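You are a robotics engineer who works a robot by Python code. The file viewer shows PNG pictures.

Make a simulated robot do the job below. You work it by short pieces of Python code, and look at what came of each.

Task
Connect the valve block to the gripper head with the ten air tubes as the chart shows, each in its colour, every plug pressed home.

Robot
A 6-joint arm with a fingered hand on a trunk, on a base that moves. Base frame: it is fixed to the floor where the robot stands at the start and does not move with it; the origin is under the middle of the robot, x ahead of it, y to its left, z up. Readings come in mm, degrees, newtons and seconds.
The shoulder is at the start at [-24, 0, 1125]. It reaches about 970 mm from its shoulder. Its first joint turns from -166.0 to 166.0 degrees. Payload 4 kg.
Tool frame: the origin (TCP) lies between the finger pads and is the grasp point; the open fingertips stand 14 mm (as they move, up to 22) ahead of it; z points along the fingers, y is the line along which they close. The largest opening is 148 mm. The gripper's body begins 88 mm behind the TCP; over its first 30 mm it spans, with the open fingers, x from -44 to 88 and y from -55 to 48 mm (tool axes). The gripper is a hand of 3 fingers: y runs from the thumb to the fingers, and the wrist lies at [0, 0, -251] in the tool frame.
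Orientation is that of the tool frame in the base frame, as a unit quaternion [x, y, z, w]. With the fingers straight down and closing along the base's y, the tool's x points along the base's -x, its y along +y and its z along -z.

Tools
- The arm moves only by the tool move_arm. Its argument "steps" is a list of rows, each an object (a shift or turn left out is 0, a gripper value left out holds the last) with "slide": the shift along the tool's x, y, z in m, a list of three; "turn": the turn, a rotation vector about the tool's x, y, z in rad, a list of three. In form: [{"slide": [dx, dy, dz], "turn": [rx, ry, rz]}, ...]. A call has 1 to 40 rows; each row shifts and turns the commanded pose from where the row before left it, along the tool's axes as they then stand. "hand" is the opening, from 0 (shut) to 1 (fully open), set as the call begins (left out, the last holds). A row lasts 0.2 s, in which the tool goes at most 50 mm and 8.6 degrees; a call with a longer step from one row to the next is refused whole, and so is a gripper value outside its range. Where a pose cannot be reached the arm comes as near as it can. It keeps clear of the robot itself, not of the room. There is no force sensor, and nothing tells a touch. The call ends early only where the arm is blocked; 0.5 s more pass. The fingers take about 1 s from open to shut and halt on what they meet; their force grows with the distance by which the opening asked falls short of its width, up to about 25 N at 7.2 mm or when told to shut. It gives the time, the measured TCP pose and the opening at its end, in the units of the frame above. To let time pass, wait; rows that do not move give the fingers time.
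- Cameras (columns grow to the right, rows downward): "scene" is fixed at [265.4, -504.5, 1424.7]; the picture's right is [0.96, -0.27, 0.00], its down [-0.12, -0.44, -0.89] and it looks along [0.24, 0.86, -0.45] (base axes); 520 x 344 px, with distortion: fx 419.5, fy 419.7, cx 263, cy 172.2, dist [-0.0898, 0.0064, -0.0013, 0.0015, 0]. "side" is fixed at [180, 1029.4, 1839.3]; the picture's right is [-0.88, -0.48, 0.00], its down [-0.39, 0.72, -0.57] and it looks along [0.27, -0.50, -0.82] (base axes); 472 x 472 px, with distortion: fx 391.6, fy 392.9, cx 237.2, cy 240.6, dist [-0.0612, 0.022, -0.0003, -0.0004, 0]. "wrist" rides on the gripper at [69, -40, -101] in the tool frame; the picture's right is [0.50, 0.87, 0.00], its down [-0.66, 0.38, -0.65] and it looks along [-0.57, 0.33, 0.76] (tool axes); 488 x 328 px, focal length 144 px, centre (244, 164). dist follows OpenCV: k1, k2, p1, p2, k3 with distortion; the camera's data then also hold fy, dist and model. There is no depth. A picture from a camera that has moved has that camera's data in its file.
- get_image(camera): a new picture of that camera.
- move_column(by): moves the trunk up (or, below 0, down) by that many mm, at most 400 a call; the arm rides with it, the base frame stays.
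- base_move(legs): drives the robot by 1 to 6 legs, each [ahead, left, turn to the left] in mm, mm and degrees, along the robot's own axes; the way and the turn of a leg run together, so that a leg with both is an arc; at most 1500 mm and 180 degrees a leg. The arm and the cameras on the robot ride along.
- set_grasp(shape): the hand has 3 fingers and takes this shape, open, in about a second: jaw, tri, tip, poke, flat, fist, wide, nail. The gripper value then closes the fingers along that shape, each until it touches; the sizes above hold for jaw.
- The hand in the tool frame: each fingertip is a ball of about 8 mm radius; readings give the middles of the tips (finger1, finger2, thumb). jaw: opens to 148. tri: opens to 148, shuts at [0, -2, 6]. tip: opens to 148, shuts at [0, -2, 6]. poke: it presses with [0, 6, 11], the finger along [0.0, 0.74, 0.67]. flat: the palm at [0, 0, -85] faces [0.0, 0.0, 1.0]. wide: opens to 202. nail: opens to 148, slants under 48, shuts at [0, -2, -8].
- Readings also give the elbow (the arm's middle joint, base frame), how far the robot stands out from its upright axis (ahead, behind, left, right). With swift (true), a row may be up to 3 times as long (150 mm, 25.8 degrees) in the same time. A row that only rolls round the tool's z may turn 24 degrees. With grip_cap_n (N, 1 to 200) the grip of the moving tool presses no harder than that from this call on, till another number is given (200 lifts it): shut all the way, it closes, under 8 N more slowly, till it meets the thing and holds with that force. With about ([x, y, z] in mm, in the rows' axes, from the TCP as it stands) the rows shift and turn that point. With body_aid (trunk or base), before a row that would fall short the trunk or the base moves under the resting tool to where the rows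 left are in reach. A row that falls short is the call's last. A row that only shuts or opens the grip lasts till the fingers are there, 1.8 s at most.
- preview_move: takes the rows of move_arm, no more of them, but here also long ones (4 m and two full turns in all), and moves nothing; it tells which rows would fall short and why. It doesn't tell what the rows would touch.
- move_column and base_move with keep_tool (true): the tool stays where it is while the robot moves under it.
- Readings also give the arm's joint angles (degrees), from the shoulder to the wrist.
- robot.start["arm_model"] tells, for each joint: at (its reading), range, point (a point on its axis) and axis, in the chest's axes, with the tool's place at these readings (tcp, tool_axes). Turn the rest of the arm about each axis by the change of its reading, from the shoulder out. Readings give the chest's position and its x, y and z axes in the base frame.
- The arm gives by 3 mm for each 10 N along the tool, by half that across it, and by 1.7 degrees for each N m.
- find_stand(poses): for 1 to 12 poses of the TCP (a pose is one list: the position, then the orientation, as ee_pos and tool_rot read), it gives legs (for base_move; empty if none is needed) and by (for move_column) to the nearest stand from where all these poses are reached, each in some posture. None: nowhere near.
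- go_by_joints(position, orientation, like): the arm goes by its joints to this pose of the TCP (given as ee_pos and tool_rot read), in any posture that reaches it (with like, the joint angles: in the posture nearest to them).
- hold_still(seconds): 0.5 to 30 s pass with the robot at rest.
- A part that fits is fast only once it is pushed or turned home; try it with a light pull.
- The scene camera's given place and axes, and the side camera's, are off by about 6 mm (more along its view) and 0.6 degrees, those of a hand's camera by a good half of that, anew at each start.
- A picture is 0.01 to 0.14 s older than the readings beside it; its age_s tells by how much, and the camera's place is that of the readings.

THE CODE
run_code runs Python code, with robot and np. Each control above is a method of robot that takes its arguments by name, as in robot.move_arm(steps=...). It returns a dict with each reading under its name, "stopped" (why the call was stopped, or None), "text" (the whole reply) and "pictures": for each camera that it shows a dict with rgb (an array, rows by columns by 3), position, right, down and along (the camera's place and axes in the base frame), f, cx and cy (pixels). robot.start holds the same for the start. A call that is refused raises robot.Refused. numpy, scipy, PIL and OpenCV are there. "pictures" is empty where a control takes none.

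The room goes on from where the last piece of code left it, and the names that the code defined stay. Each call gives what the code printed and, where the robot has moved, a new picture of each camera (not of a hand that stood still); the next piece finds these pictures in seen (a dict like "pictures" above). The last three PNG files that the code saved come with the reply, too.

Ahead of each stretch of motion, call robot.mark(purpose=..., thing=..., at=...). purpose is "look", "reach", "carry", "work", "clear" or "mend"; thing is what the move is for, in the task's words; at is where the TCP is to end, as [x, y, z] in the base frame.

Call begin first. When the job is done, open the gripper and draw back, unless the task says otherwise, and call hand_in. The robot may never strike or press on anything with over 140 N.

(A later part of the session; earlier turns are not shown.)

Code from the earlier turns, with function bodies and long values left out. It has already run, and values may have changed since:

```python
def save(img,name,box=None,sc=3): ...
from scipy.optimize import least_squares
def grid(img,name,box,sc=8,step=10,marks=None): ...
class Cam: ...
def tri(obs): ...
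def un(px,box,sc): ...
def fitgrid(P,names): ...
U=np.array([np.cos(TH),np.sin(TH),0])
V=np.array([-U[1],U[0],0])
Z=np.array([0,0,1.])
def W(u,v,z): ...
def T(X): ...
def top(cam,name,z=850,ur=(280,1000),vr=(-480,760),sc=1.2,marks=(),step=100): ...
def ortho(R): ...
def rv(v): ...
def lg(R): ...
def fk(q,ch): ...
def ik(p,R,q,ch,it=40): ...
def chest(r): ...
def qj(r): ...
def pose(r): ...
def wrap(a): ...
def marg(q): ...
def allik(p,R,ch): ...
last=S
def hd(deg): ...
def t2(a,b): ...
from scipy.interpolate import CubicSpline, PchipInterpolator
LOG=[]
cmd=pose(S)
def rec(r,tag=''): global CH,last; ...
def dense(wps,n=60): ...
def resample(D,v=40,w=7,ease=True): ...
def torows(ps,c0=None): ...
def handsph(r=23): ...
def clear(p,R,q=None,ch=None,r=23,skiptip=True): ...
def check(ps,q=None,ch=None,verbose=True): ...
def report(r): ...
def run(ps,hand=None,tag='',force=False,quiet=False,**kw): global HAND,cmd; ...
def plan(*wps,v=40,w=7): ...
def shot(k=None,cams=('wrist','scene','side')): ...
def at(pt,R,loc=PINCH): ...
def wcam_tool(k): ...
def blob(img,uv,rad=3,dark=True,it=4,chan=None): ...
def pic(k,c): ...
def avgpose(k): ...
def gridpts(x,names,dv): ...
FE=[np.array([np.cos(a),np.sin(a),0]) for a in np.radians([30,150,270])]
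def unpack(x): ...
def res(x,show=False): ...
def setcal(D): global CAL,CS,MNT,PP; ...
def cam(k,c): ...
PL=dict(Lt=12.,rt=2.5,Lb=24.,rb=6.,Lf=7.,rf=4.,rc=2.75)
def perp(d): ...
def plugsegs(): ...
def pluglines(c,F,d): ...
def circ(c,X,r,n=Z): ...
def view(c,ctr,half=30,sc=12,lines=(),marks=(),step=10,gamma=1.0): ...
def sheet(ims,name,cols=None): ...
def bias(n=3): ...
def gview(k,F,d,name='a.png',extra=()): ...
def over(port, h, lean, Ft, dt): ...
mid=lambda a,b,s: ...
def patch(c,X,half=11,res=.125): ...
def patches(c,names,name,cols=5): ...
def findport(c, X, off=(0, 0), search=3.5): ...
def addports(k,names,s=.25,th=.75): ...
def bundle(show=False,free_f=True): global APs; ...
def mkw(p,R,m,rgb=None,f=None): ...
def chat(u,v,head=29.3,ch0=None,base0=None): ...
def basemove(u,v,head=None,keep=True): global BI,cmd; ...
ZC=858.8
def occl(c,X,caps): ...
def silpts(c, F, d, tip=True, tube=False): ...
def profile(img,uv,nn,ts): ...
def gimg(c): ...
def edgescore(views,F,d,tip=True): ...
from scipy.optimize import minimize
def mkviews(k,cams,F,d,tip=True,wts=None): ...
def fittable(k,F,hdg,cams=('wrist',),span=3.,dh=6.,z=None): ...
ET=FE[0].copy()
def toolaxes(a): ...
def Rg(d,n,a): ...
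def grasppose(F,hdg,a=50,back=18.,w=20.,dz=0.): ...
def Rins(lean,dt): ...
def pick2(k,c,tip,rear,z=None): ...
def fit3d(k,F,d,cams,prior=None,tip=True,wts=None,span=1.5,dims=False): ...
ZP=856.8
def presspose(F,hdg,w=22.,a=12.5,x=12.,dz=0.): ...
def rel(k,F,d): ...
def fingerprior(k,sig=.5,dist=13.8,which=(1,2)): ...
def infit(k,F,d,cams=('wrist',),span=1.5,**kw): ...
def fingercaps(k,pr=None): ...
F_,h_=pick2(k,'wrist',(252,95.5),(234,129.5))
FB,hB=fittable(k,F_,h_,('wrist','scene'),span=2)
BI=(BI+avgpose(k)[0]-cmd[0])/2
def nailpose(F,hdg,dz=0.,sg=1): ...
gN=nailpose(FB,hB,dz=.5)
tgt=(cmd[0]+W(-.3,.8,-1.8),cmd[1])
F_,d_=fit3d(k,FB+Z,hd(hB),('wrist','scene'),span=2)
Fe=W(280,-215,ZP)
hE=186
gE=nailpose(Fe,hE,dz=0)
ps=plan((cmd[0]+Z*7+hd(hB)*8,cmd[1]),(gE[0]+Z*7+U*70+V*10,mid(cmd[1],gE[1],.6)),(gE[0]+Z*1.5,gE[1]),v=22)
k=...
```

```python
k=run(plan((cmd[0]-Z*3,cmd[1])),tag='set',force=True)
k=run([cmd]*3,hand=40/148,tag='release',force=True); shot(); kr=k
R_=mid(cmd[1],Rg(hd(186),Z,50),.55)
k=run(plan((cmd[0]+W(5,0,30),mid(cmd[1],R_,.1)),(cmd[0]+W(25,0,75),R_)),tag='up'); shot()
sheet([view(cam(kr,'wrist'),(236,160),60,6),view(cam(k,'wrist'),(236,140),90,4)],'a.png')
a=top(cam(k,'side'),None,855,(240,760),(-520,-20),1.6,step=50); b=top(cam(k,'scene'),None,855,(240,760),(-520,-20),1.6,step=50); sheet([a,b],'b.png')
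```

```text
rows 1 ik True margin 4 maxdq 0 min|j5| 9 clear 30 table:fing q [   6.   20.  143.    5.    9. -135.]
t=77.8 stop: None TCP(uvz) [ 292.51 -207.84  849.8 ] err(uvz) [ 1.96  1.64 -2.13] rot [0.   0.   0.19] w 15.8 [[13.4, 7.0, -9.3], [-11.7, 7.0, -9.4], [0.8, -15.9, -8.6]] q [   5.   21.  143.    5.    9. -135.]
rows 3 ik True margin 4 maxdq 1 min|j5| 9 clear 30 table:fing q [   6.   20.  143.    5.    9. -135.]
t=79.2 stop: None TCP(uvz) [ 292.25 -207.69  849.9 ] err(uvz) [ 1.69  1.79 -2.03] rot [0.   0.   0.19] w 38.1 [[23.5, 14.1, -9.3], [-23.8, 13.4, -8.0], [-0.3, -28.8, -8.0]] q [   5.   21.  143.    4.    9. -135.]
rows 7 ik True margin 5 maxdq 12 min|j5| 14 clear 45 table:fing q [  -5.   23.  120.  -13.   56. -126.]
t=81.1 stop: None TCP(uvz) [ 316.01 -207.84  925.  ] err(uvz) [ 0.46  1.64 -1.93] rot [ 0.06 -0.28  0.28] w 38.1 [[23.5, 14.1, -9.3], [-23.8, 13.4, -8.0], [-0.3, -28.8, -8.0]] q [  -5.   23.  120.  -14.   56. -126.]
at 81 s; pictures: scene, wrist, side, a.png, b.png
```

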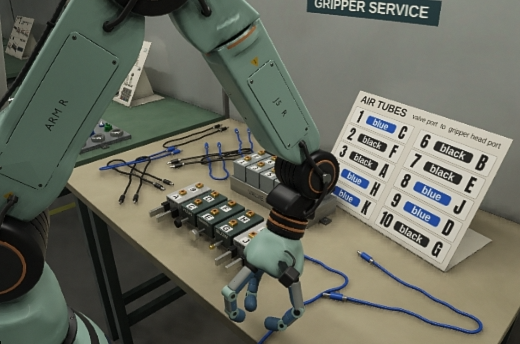

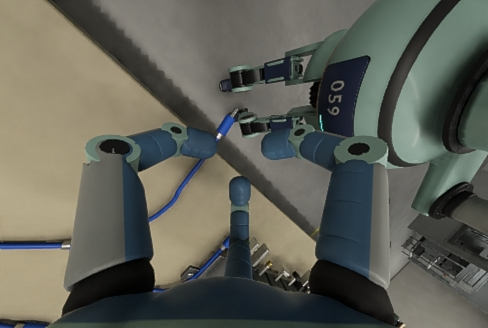

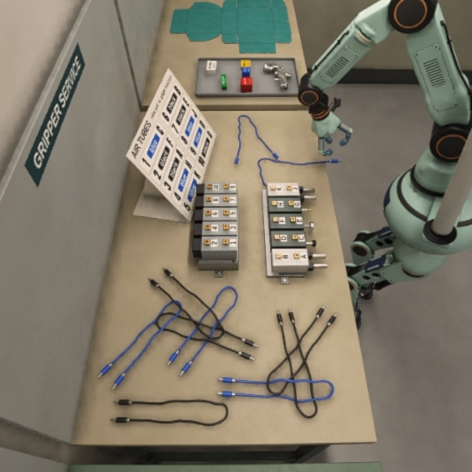

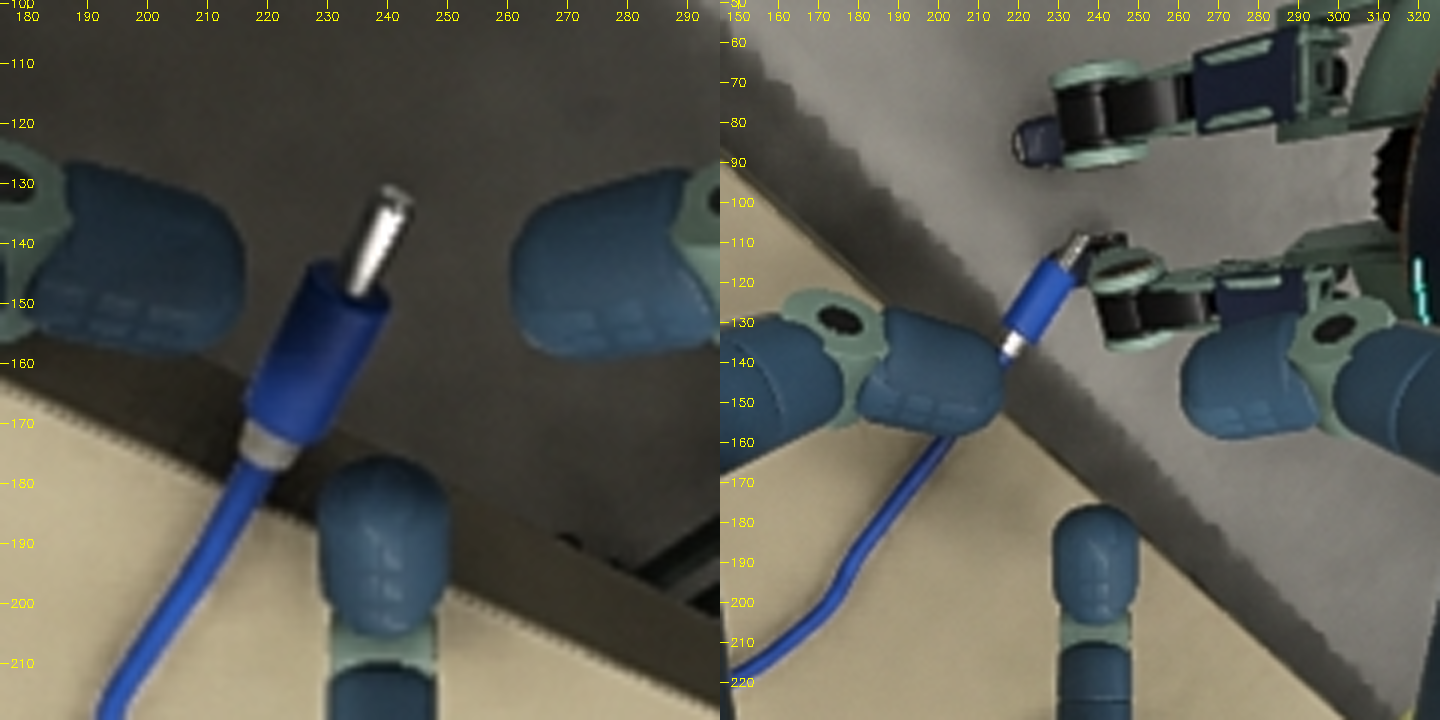

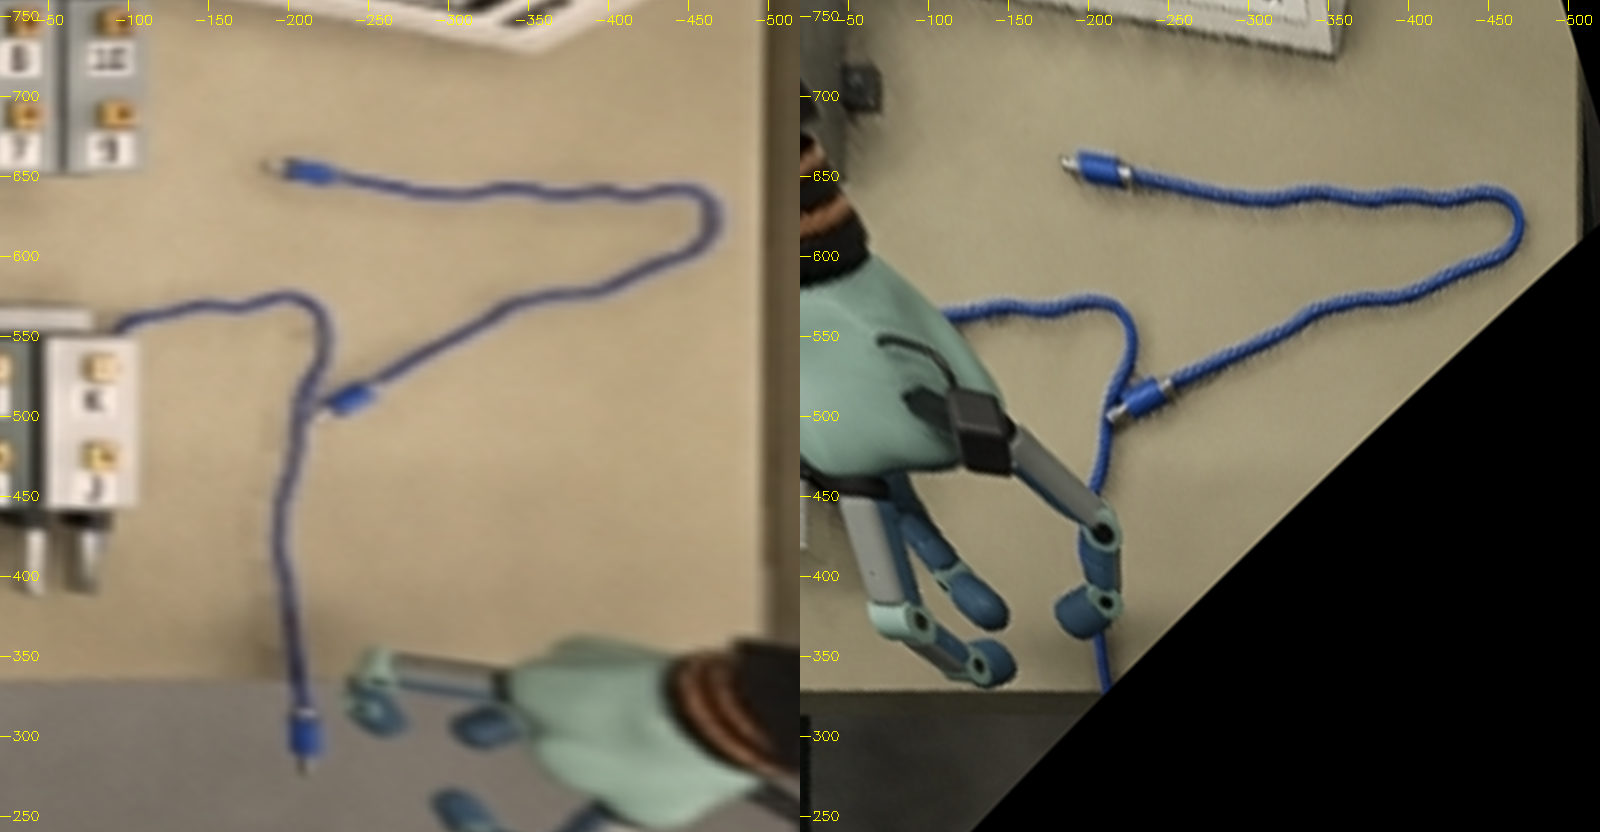

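```python
def fitmulti(kc,F,d,prior=None,span=1.5,tip=True):
    vs=[]
    for kk,c in kc: vs+=mkviews(kk,(c,),F,d,tip)
    a,b=perp(d); C=F-8*d
    def pos(x):
        dd=d+(a*x[3]+b*x[4])/16; dd/=np.linalg.norm(dd); return C+x[:3]+8*dd,dd
    def f(x):
        F_,d_=pos(x); return -edgescore(vs,F_,d_,tip)+(prior(F_,d_) if prior else 0)
    best=None; rng=np.random.default_rng(0)
    G=[np.zeros(5)]+list(rng.normal(size=(150,5))*span*.6); sc=[f(g) for g in G]
    for i in np.argsort(sc)[:3]:
        r=minimize(f,G[i],method='Nelder-Mead',options=dict(xatol=.03,fatol=.02,maxfev=700,initial_simplex=G[i]+np.vstack([np.zeros(5),np.eye(5)*.7])))
        if best is None or r.fun<best.fun: best=r
    return pos(best.x)
def ang(d): t=T(d); return 'hdg %.1f pitch %.1f'%(np.degrees(np.arctan2(t[1],t[0]))%360,np.degrees(np.arcsin(t[2])))
t_=tri([(cam(kr,'wrist'),np.array([241.3,132.3])),(cam(k,'wrist'),np.array([236.3,109.3])),(cam(k,'side'),cam(k,'side').proj(W(278,-210,855)))])
r_=tri([(cam(kr,'wrist'),np.array([220.3,173.7])),(cam(k,'wrist'),np.array([218.6,135.7])),(cam(k,'side'),cam(k,'side').proj(W(315,-210,855)))])
print(T(t_[0]),t_[1],T(r_[0]),r_[1]); dB=t_[0]-r_[0]; print(np.linalg.norm(dB)); dB/=np.linalg.norm(dB); FB=t_[0]-12.7*dB
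FB,dB=fitmulti([(kr,'wrist'),(k,'wrist'),(k,'side')],FB,dB); print(T(FB),ang(dB))
sheet([view(cam(kk,c),cam(kk,c).proj(FB-8*dB),h,s,pluglines(cam(kk,c),FB,dB)) for kk,c,h,s in [(kr,'wrist',35,7),(k,'wrist',25,10),(k,'side',12,20)]],'a.png')
```

```text
[ 275.26 -218.41  846.61] [array([0.75, 0.9 ]), array([-0.15, -0.85]), array([-0.12,  0.05])] [ 315.24 -212.06  853.88] [array([ 0.89, -0.41]), array([ 0.12, -0.05]), array([-0.21, -0.18])]
41.12663142473707
[ 288.83 -216.45  847.11] hdg 189.4 pitch -12.5
at 81 s; pictures: a.png
```

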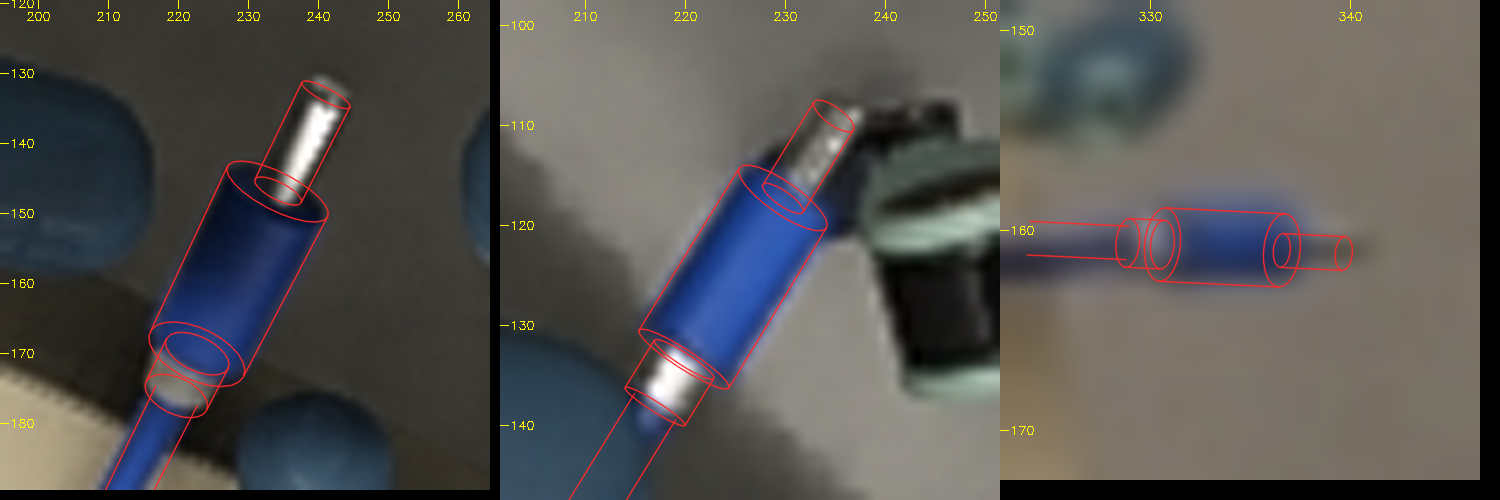

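```python
def dirv(hdg,pitch): return hd(hdg)*np.cos(np.radians(pitch))+Z*np.sin(np.radians(pitch))
FB=W(288.5,-216.5,847.6); dB=dirv(189.3,-11.8)
def chuckpose(F,d,ap=52,back=19.,n=Z,under=None):
    # tool pose that puts the plug in the middle of the three fingertips, plug at ap degrees from the fingertip plane
    R=Rg(d,n,ap); s=np.sin(np.radians(ap)); rr=np.linspace(12,16.1,200); u=1.5*rr*s-14; i=np.abs(np.hypot(.866*rr,u)-14).argmin()
    un_=u[i] if under is None else under
    n=n-d*(n@d); n=n/np.linalg.norm(n)
    return at(F-back*d-un_*n-BI,R,-rr[i]/2*ET+6*Z)
r=robot.set_grasp(shape='jaw'); rec(r,'jaw')
BI=W(1.3,1.4,-2.0)
gC=chuckpose(FB,dB,52,19)
robot.mark(purpose='reach',thing='blue tube, plug',at=[float(x) for x in gC[0]])
g1=(gC[0]+Z*22-U*3,gC[1])
k=run(plan(g1,v=12,w=4)+[g1]*3,hand=25/148,tag='preC'); shot()
FB,dB=fitmulti([(kr,'wrist'),(k,'wrist'),(k-2,'wrist')],FB,dB,span=1); print(T(FB),ang(dB))
c=cam(k,'wrist'); sheet([view(c,(232,155),50,7,pluglines(c,FB,dB))],'a.png'); rel(k,FB,dB)
```

```text
rows 10 ik True margin 27 maxdq 2 min|j5| 57 clear 36 table:fing q [  -9.   34.  116.  -22.   61. -131.]
t=84.4 stop: None TCP(uvz) [ 301.28 -212.64  879.4 ] err(uvz) [-0.14  2.44 -1.51] rot [-0.25  0.01  0.06] w 24.0 [[16.7, 9.7, 5.5], [-17.8, 9.8, 5.6], [-0.4, -21.7, 6.3]] q [ -10.   35.  116.  -22.   60. -131.]
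[ 288.72 -216.55  847.61] hdg 189.3 pitch -11.5
fingers rel plug (along,left,up): [[-3.1, -0.9, 39.4], [-21.5, -18.2, 15.9], [-21.4, 17.8, 15.0]]
at 84 s; pictures: scene, wrist, side, a.png
```

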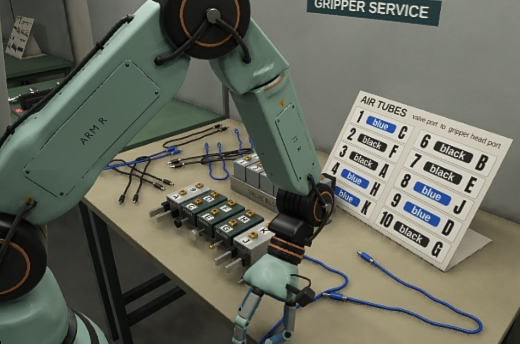

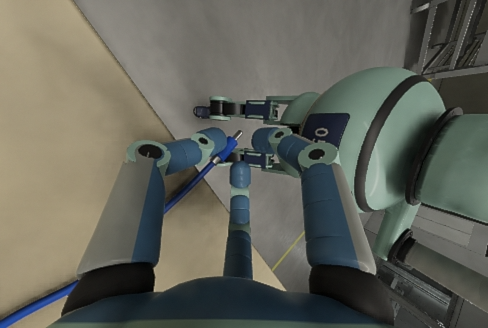

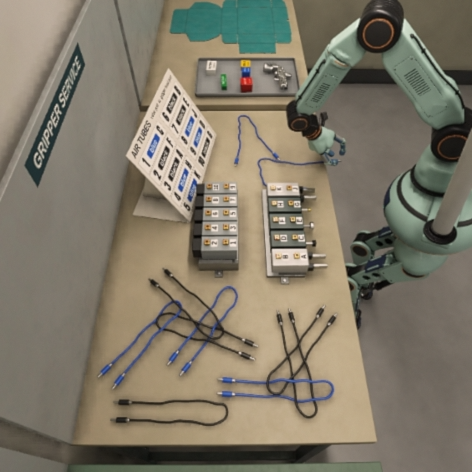

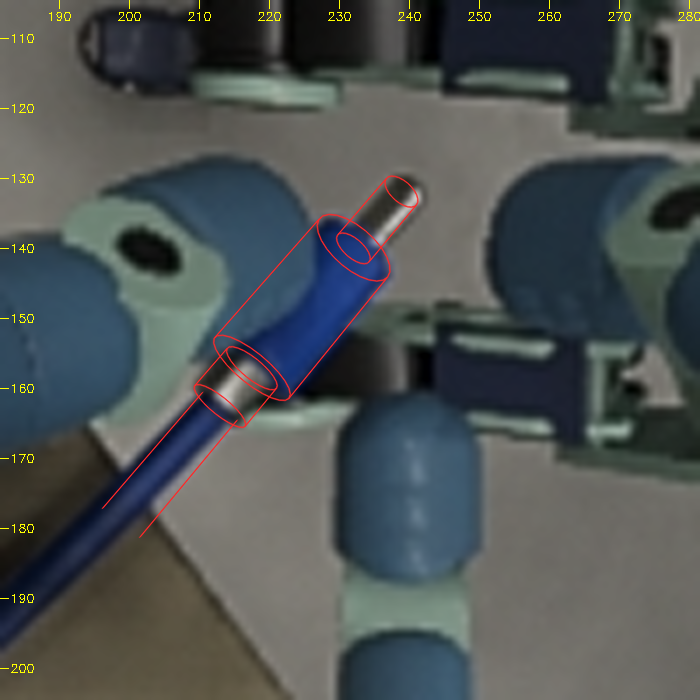

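```python
k=run(plan(gC,v=7),tag='downC',force=True); shot(); LOG[k]['touch']=True; k1=k
rel(k,FB,dB); print(T(avgpose(k)[0]-cmd[0]))
k=run([cmd]*5,hand=0,grip_cap_n=15,tag='grip',force=True); shot(); LOG[k]['touch']=True
F_,d_=infit(k,FB,dB,span=2); print(T(F_),ang(d_)); rel(k,F_,d_)
c1=cam(k1,'wrist'); c=cam(k,'wrist'); sheet([view(c1,(236,152),40,9,pluglines(c1,FB,dB)),view(c,(236,152),40,9,pluglines(c,F_,d_))],'a.png')
```

```text
rows 5 ik True margin 31 maxdq 1 min|j5| 59 clear 14 table:fing q [  -9.   38.  115.  -23.   59. -130.]
t=85.7 stop: None TCP(uvz) [ 305.68 -214.2   856.6 ] err(uvz) [ 1.26  0.88 -2.31] rot [-0.3  -0.12 -0.09] w 24.0 [[17.8, 10.0, 5.7], [-18.0, 9.2, 5.7], [-0.2, -19.6, 5.6]] q [ -10.   38.  114.  -23.   59. -130.]
fingers rel plug (along,left,up): [[-1.1, 1.3, 18.6], [-20.6, -15.8, -6.1], [-20.1, 18.0, -5.1]]
[ 0.95  0.15 -1.64]
rows 5 ik True margin 32 maxdq 0 min|j5| 59 clear 14 table:fing q [  -9.   38.  115.  -23.   59. -130.]
t=88.0 stop: None TCP(uvz) [ 305.6  -214.95  856.2 ] err(uvz) [ 1.18  0.13 -2.71] rot [-0.19  0.14 -0.08] w 12.3 [[6.8, 3.8, 3.1], [-10.2, 5.8, 4.8], [0.0, -14.5, 6.4]] q [ -10.   38.  114.  -23.   59. -130.]
[ 285.9  -215.74  848.4 ] hdg 176.6 pitch -14.3
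fingers rel plug (along,left,up): [[-13.8, -0.1, 7.2], [-18.0, -12.1, -4.4], [-22.3, 10.0, -7.6]]
at 88 s; pictures: scene, wrist, side, a.png
```

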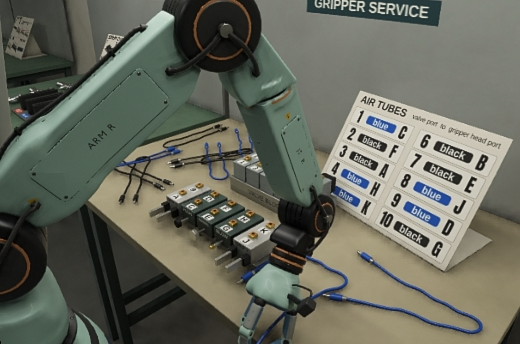

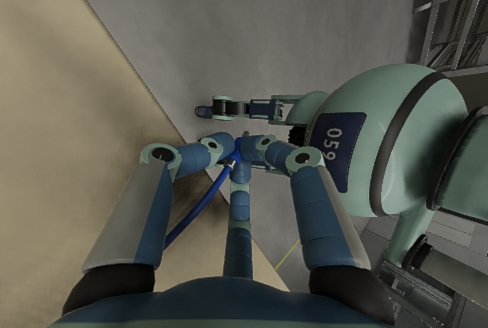

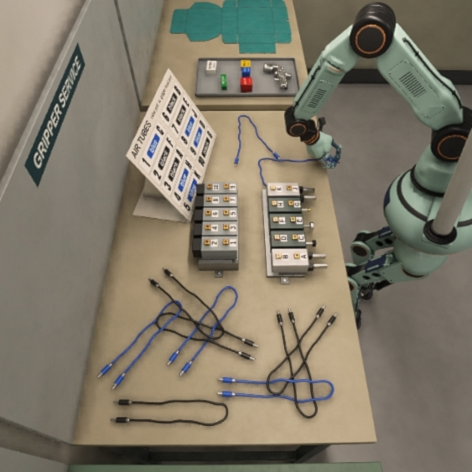

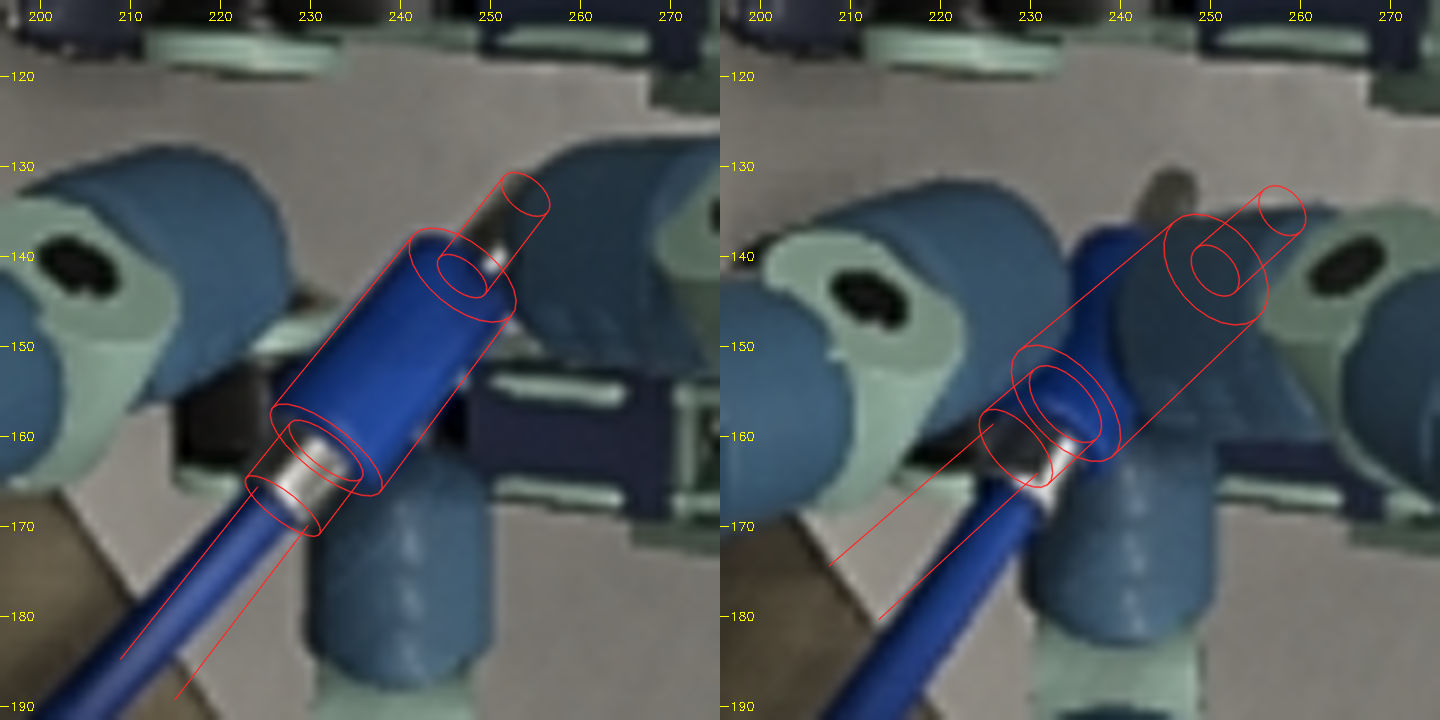

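```python
def tipsW(k):
    p,R=avgpose(k); return p+np.array(LOG[k]['r']['fingertips'])@R.T
def chuckprior(k,sig=.6,dist=11.9):
    t=tipsW(k)
    def pr(F,d):
        q=t-F; ds=np.linalg.norm(q-np.outer(q@d,d),axis=1)
        return 1.5*(((ds-ds.mean())/sig)**2).sum()+1.5*((ds.mean()-dist)/1.)**2
    return pr
def from2px(k,tip,fer):
    c=cam(k,'wrist'); r1=c.ray(np.array(tip,float)); r2=c.ray(np.array(fer,float)); t=tipsW(k); L=PL['Lt']+PL['Lb']+PL['Lf']/2
    def Fd(x):
        a=c.p+r1*x[0]; b=c.p+r2*x[1]; d=(a-b)/np.linalg.norm(a-b); return a-d*PL['Lt'],d,np.linalg.norm(a-b)
    def f(x):
        F,d,l=Fd(x); q=t-F; ds=np.linalg.norm(q-np.outer(q@d,d),axis=1); return np.r_[(l-L)/.8,(ds-ds.mean())/.5,(ds.mean()-11.9)/1.]
    s=least_squares(f,[152,122]); print('res',s.fun); return Fd(s.x)[:2]
def intool(k,F,d):
    p,R=avgpose(k); Ft=R.T@(F-p); dt=R.T@d; print('in tool F',Ft,'d',dt,"a' %.0f az %.0f"%(np.degrees(np.arcsin(dt[2])),np.degrees(np.arctan2(dt[1],dt[0])))); return Ft,dt
F_,d_=from2px(k,(245.6,133),(231,162.5)); intool(k,F_,d_); rel(k,F_,d_)
F2,d2=fit3d(k,F_,d_,('wrist',),chuckprior(k),span=.8); Ft,dt=intool(k,F2,d2); rel(k,F2,d2)
c=cam(k,'wrist'); sheet([view(c,(236,152),30,12,pluglines(c,F_,d_),gamma=.7),view(c,(236,152),30,12,pluglines(c,F2,d2),gamma=.7)],'a.png')
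```

```text
res [ 0.05 -0.65 -0.23  0.88 -0.26]
in tool F [ 2.25  0.35 20.74] d [0.28 0.19 0.94] a' 70 az 33
fingers rel plug (along,left,up): [[-14.7, -0.9, 11.3], [-17.5, -11.3, -2.1], [-16.9, 11.4, -4.1]]
in tool F [ 3.04 -0.24 17.79] d [0.41 0.21 0.89] a' 63 az 27
fingers rel plug (along,left,up): [[-10.7, -1.5, 11.4], [-15.7, -11.5, -1.7], [-14.4, 11.2, -3.3]]
at 88 s; pictures: a.png
```

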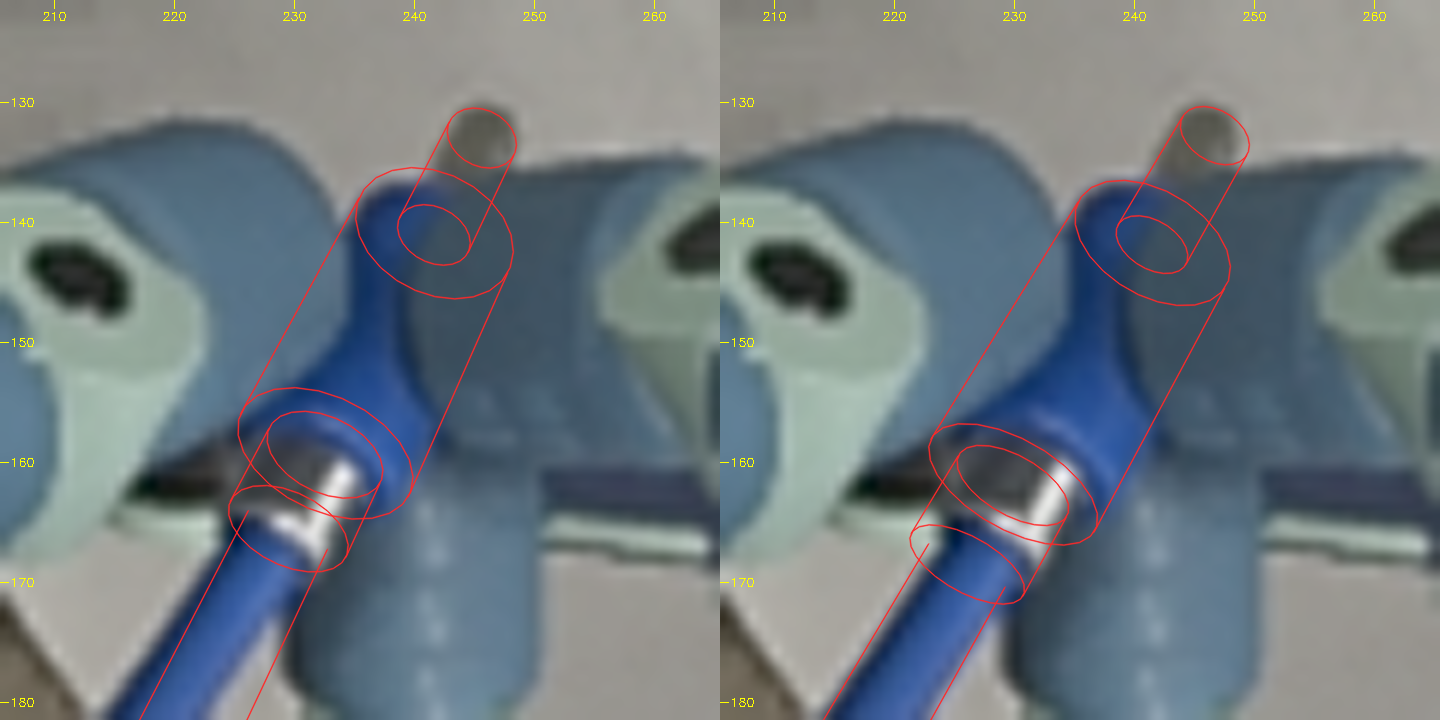

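```python
Ft,dt=intool(k,F_,d_)
def yawpath(R0,R1,s,turn=None):
    # blend of tilt and a chosen whole turn about the vertical
    z0,z1=R0[:,2],R1[:,2]
    def sw(z):
        ax=np.cross(-Z,z); n=np.linalg.norm(ax); return ax/n*np.arctan2(n,-z[2]) if n>1e-9 else np.zeros(3)
    s0,s1=sw(z0),sw(z1); Y0=rv(-s0)@R0; Y1=rv(-s1)@R1; dy=lg(Y1@Y0.T)[2]
    if turn is not None: dy+=2*np.pi*np.round((np.radians(turn)-dy)/(2*np.pi))
    return rv(s0+(s1-s0)*s)@rv(Z*dy*s)@Y0
def path(pts,R1,ss=None,turn=None,v=40,w=7,n=160,R0=None,p0=None):
    # smooth path through table points; ss = share of the rotation done at each point
    P=T(np.array([cmd[0] if p0 is None else p0]+list(pts))); t=np.r_[0,np.cumsum(np.linalg.norm(np.diff(P,axis=0),axis=1)+15)]; tt=np.linspace(0,t[-1],n)
    Q=PchipInterpolator(t,P)(tt); s=PchipInterpolator(t,np.r_[0,ss] if ss is not None else t/t[-1])(tt); R0=cmd[1] if R0 is None else R0
    return resample([(W(*q),yawpath(R0,R1,x,turn)) for q,x in zip(Q,s)],v,w)
Rv=Rins(48,dt)
ps=path([W(312,-214,930),W(340,-210,1130),W(345,-195,1320)],Rv,[.05,.55,1],turn=-141,v=35,w=7.5); check(ps)
robot.mark(purpose='carry',thing='blue tube, plug to gripper head port H',at=[float(x) for x in ps[-1][0]])
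n=9; k=run(ps[:n],tag='raise'); shot(); k1=k
if last['grip_width']>8: k=run(ps[n:],tag='raise'); shot()
sheet([view(cam(kk,'wrist'),(236,152),40,7,gamma=.7) for kk in (k1,k)],'a.png'); save(pic(k,'scene'),'b.png',sc=2)
```

```text
in tool F [ 2.25  0.35 20.74] d [0.28 0.19 0.94] a' 70 az 33
rows 23 ik True margin 12 maxdq 7 min|j5| 61 clear 31 table:fing q [-17.  -8.  88. -19. 103.  -3.]
rows 9 ik True margin 31 maxdq 6 min|j5| 61 clear 31 table:fing q [-12.  10. 113. -19.  78. -86.]
t=90.6 stop: None TCP(uvz) [ 333.41 -211.18 1061.5 ] err(uvz) [ 0.24  0.56 -1.49] rot [ 0.26 -0.14  0.17] w 12.4 [[7.9, 4.0, 3.9], [-11.4, 5.8, 4.3], [-0.3, -13.4, 4.8]] q [-12.  10. 113. -19.  77. -86.]
rows 14 ik True margin 12 maxdq 7 min|j5| 79 clear 230 head:fing q [-17.  -8.  88. -19. 103.  -3.]
t=94.1 stop: None TCP(uvz) [ 347.86 -193.6  1317.8 ] err(uvz) [ 2.86  1.4  -2.2 ] rot [-0.22 -0.12  0.22] w 9.3 [[3.9, 1.2, 1.1], [-4.5, 6.1, 2.8], [-0.6, -9.5, 3.9]] q [-17.  -8.  88. -19. 103.  -3.]
at 94 s; pictures: scene, wrist, side, a.png, b.png
```

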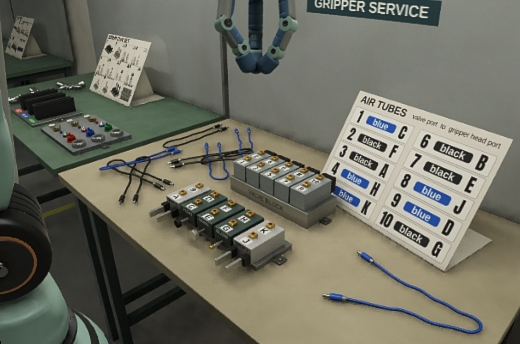

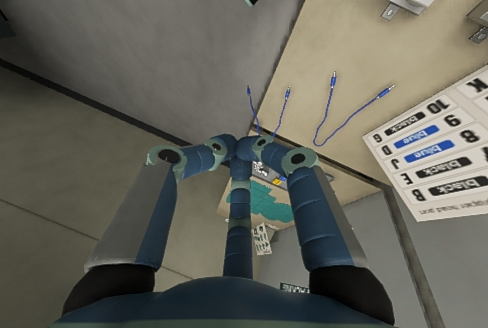

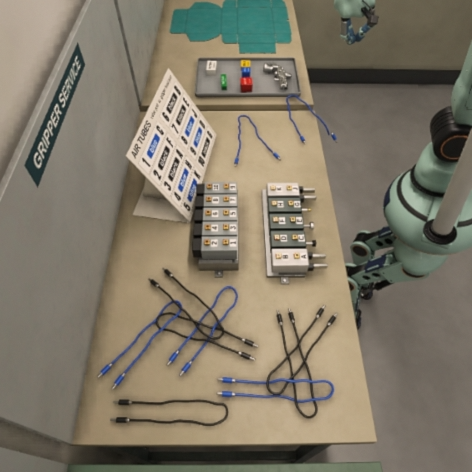

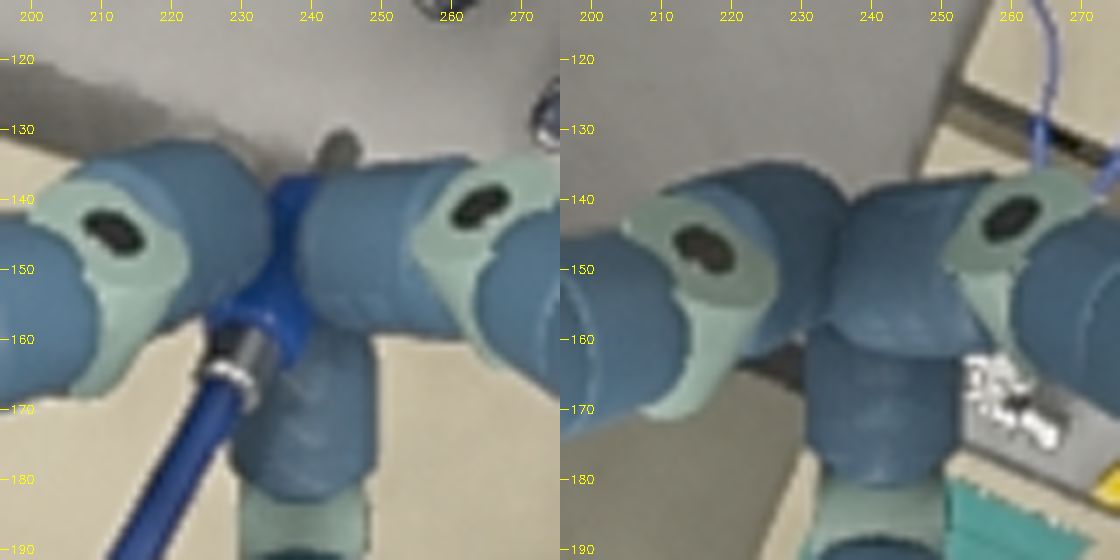

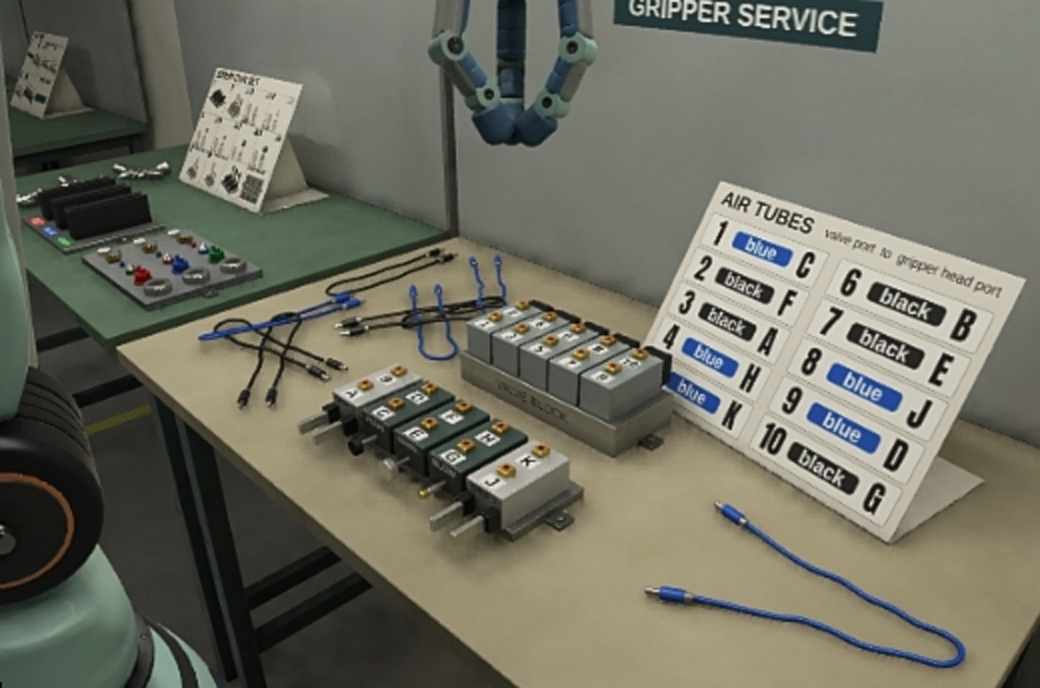

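```python
k=len(LOG)-1
a=top(cam(k,'side'),None,855,(220,760),(-760,-160),1.3,step=50); b=top(cam(k,'wrist'),None,855,(220,760),(-760,-160),1.3,step=50); sheet([a,b],'b.png')
sheet([grid(pic(0,'side'),None,(185,45,345,175),5,20),grid(pic(k,'side'),None,(185,45,345,175),5,20)],'a.png')
grid(pic(k,'wrist'),'c.png',(230,65,310,150),10)
```

```text
at 94 s; pictures: b.png, a.png, c.png
```

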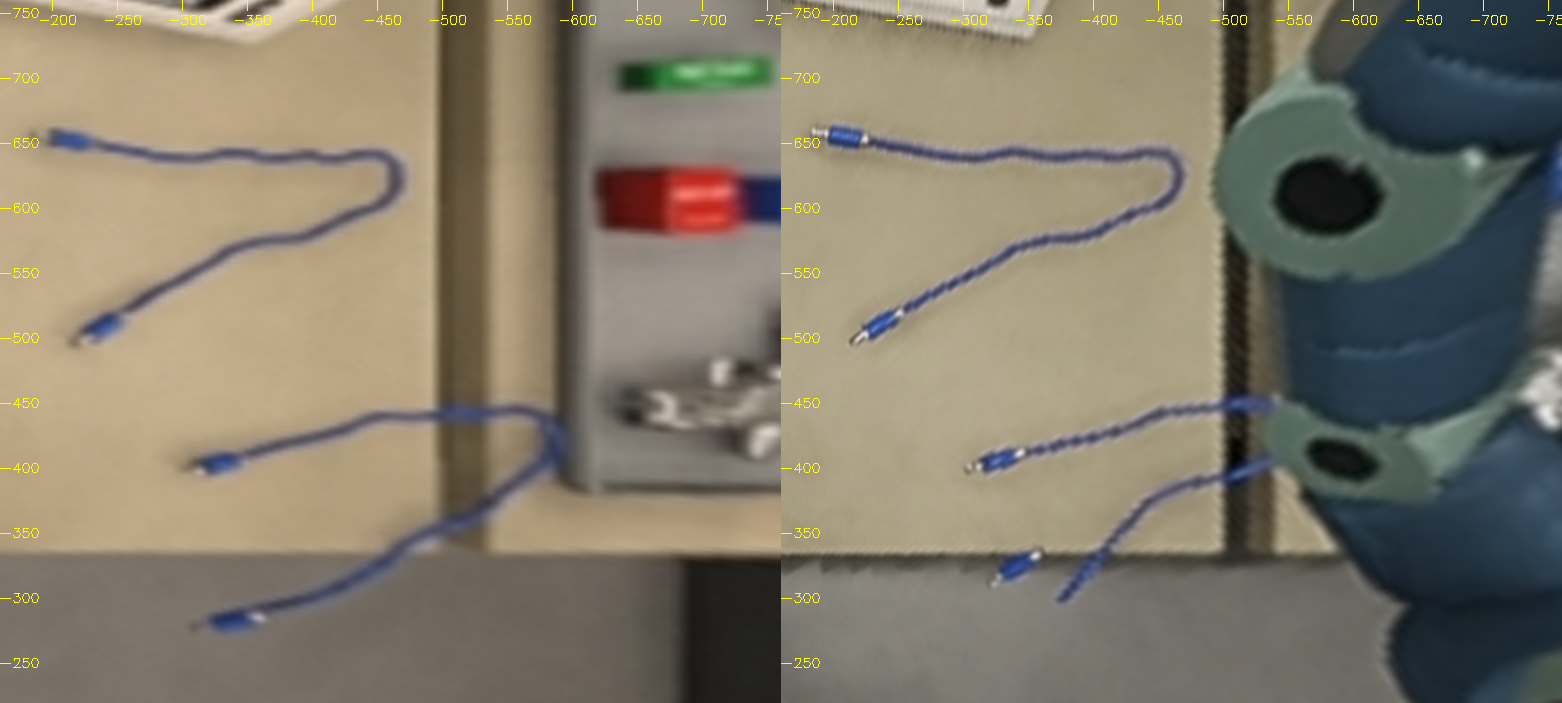

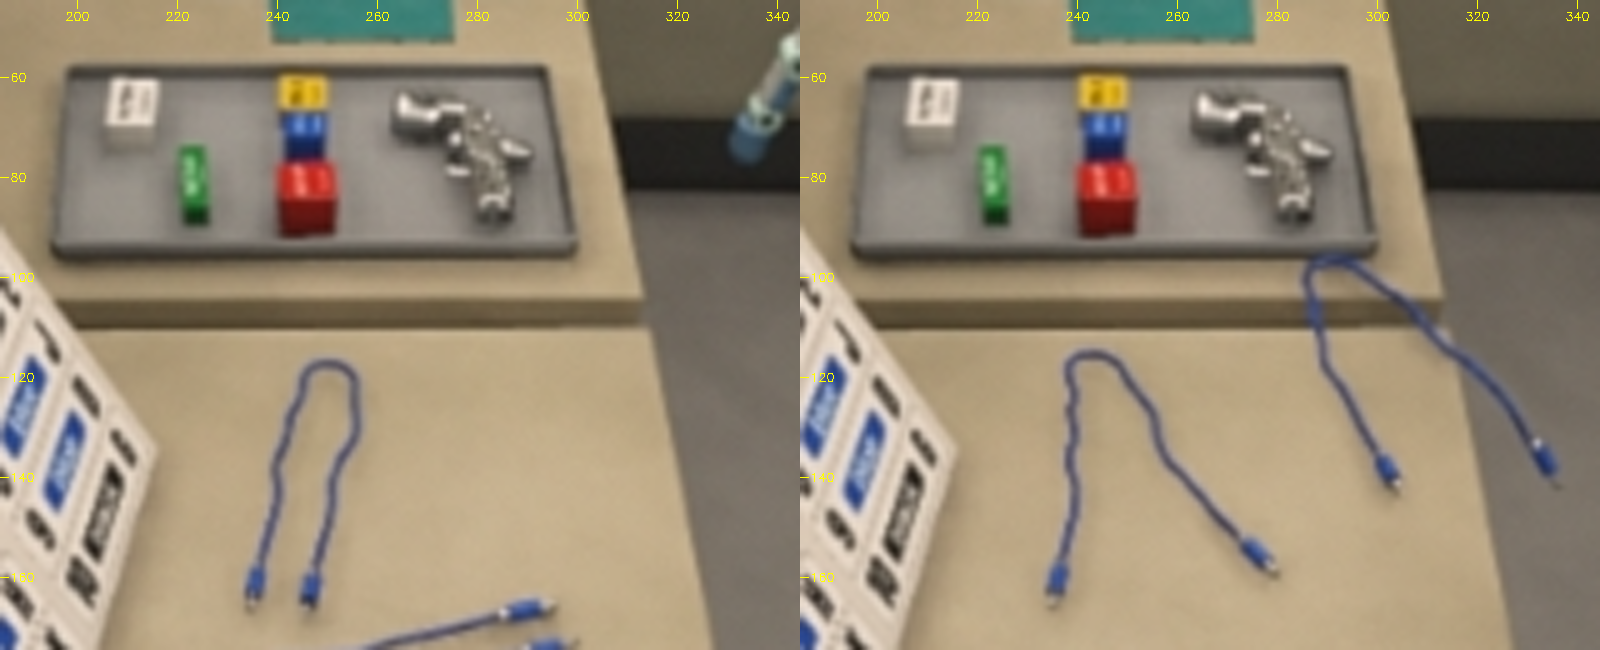

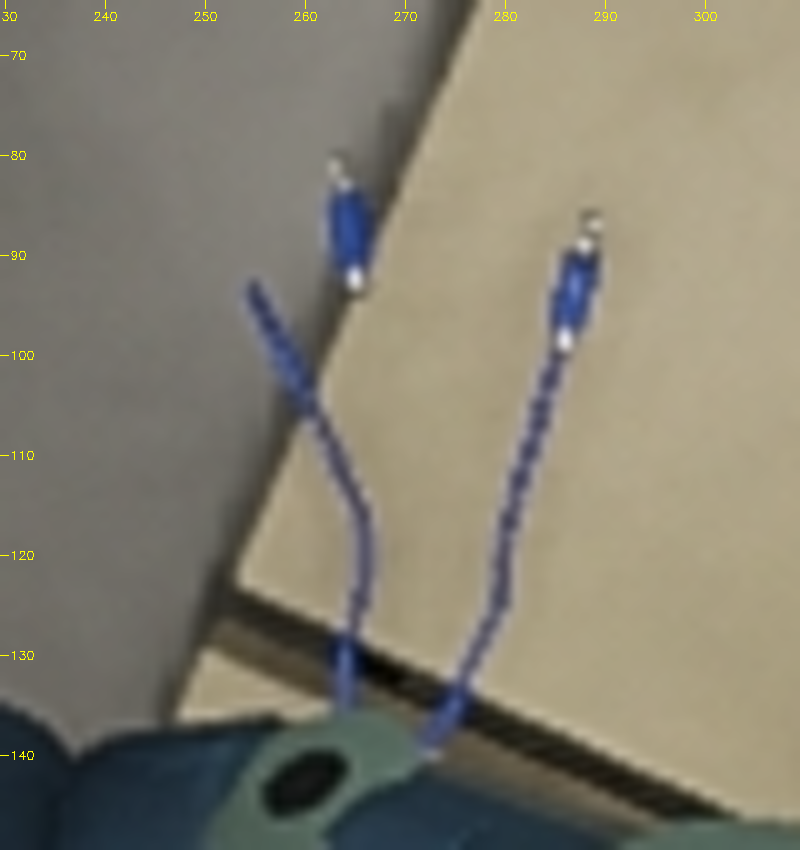

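```python
r=robot.hold_still(seconds=1.0); k=rec(r,'wait'); shot(); print(r['time'])
a=top(cam(k,'side'),None,855,(220,760),(-760,-160),1.3,step=50); b=top(cam(k,'wrist'),None,855,(220,760),(-760,-160),1.3,step=50); sheet([a,b],'b.png')
```

```text
98.9
at 99 s; pictures: scene, wrist, side, b.png
```

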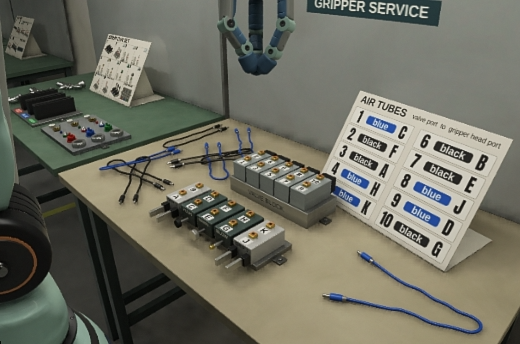

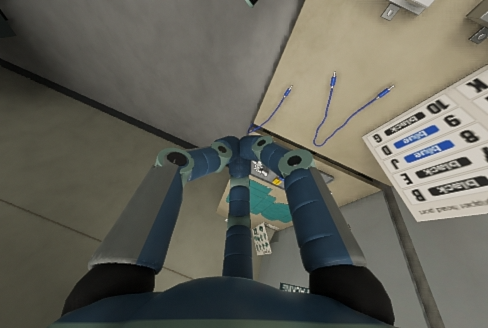

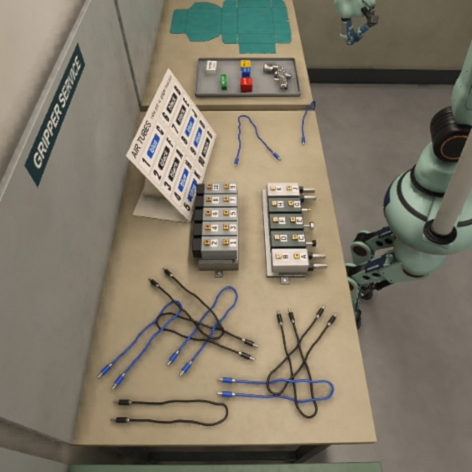

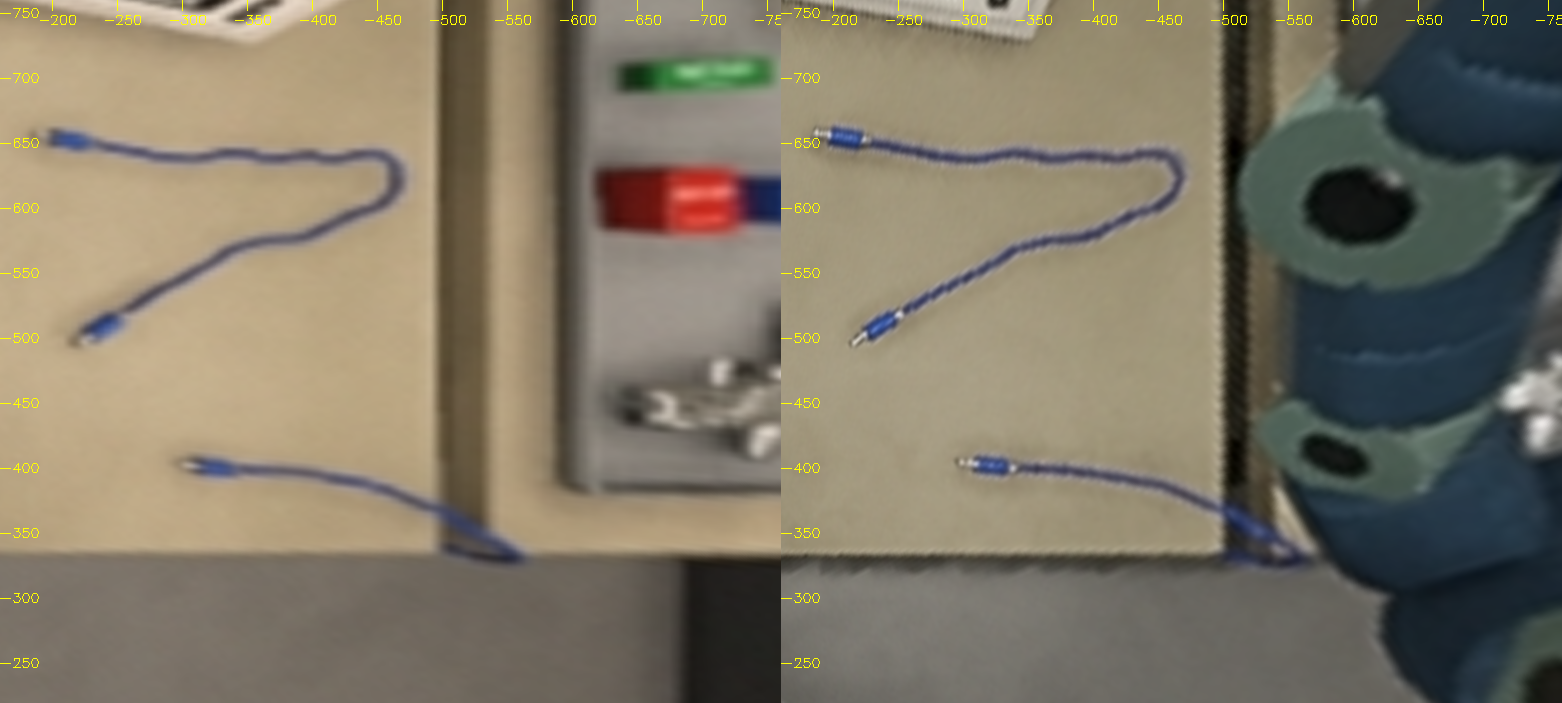

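```python
FB,hB=fittable(k,W(403,-312,ZP),87,('wrist','side'),span=3)
BI=W(1.5,1.2,-2.0); gN=nailpose(FB,hB,dz=-1.0)
ps=path([gN[0]+Z*110,gN[0]+Z*24],gN[1],[.9,1],v=48); check(ps)
robot.mark(purpose='mend',thing='blue tube hanging off the table',at=[float(x) for x in gN[0]])
r=robot.set_grasp(shape='nail'); rec(r,'nail')
k=run(ps,hand=34/148,tag='preN',quiet=True); shot(k,('wrist',))
F2,h2=fittable(k,FB,hB,('wrist',),span=4)
c=cam(k,'wrist'); sheet([view(c,c.proj(F2),60,6,pluglines(c,F2,hd(h2)))],'a.png'); rel(k,F2,hd(h2))
```

```text
plug [ 402.92 -308.9   856.8 ] hdg 83.9 shift [ 3.11  0.89 -1.03] vis [49, 49]
rows 12 ik True margin 16 maxdq 8 min|j5| 31 clear 51 table:fing q [  9.  29. 113.   2.  31. -34.]
t=103.0 stop: None TCP(uvz) [ 407.53 -323.07  873.6 ] err(uvz) [ 1.92 -0.46 -2.2 ] rot [-0.15  0.05 -0.05] w 34.2 [[20.8, 13.1, -8.5], [-21.2, 13.0, -8.6], [0.3, -25.1, -8.5]] q [  9.  29. 113.   2.  30. -33.]
plug [ 402.34 -308.27  856.8 ] hdg 85.1 shift [0.56 0.4  0.39] vis [49]
fingers rel plug (along,left,up): [[5.9, -20.2, 25.7], [-36.0, -19.1, 25.9], [-13.7, 18.4, 25.8]]
at 103 s; pictures: scene, wrist, side, a.png
```

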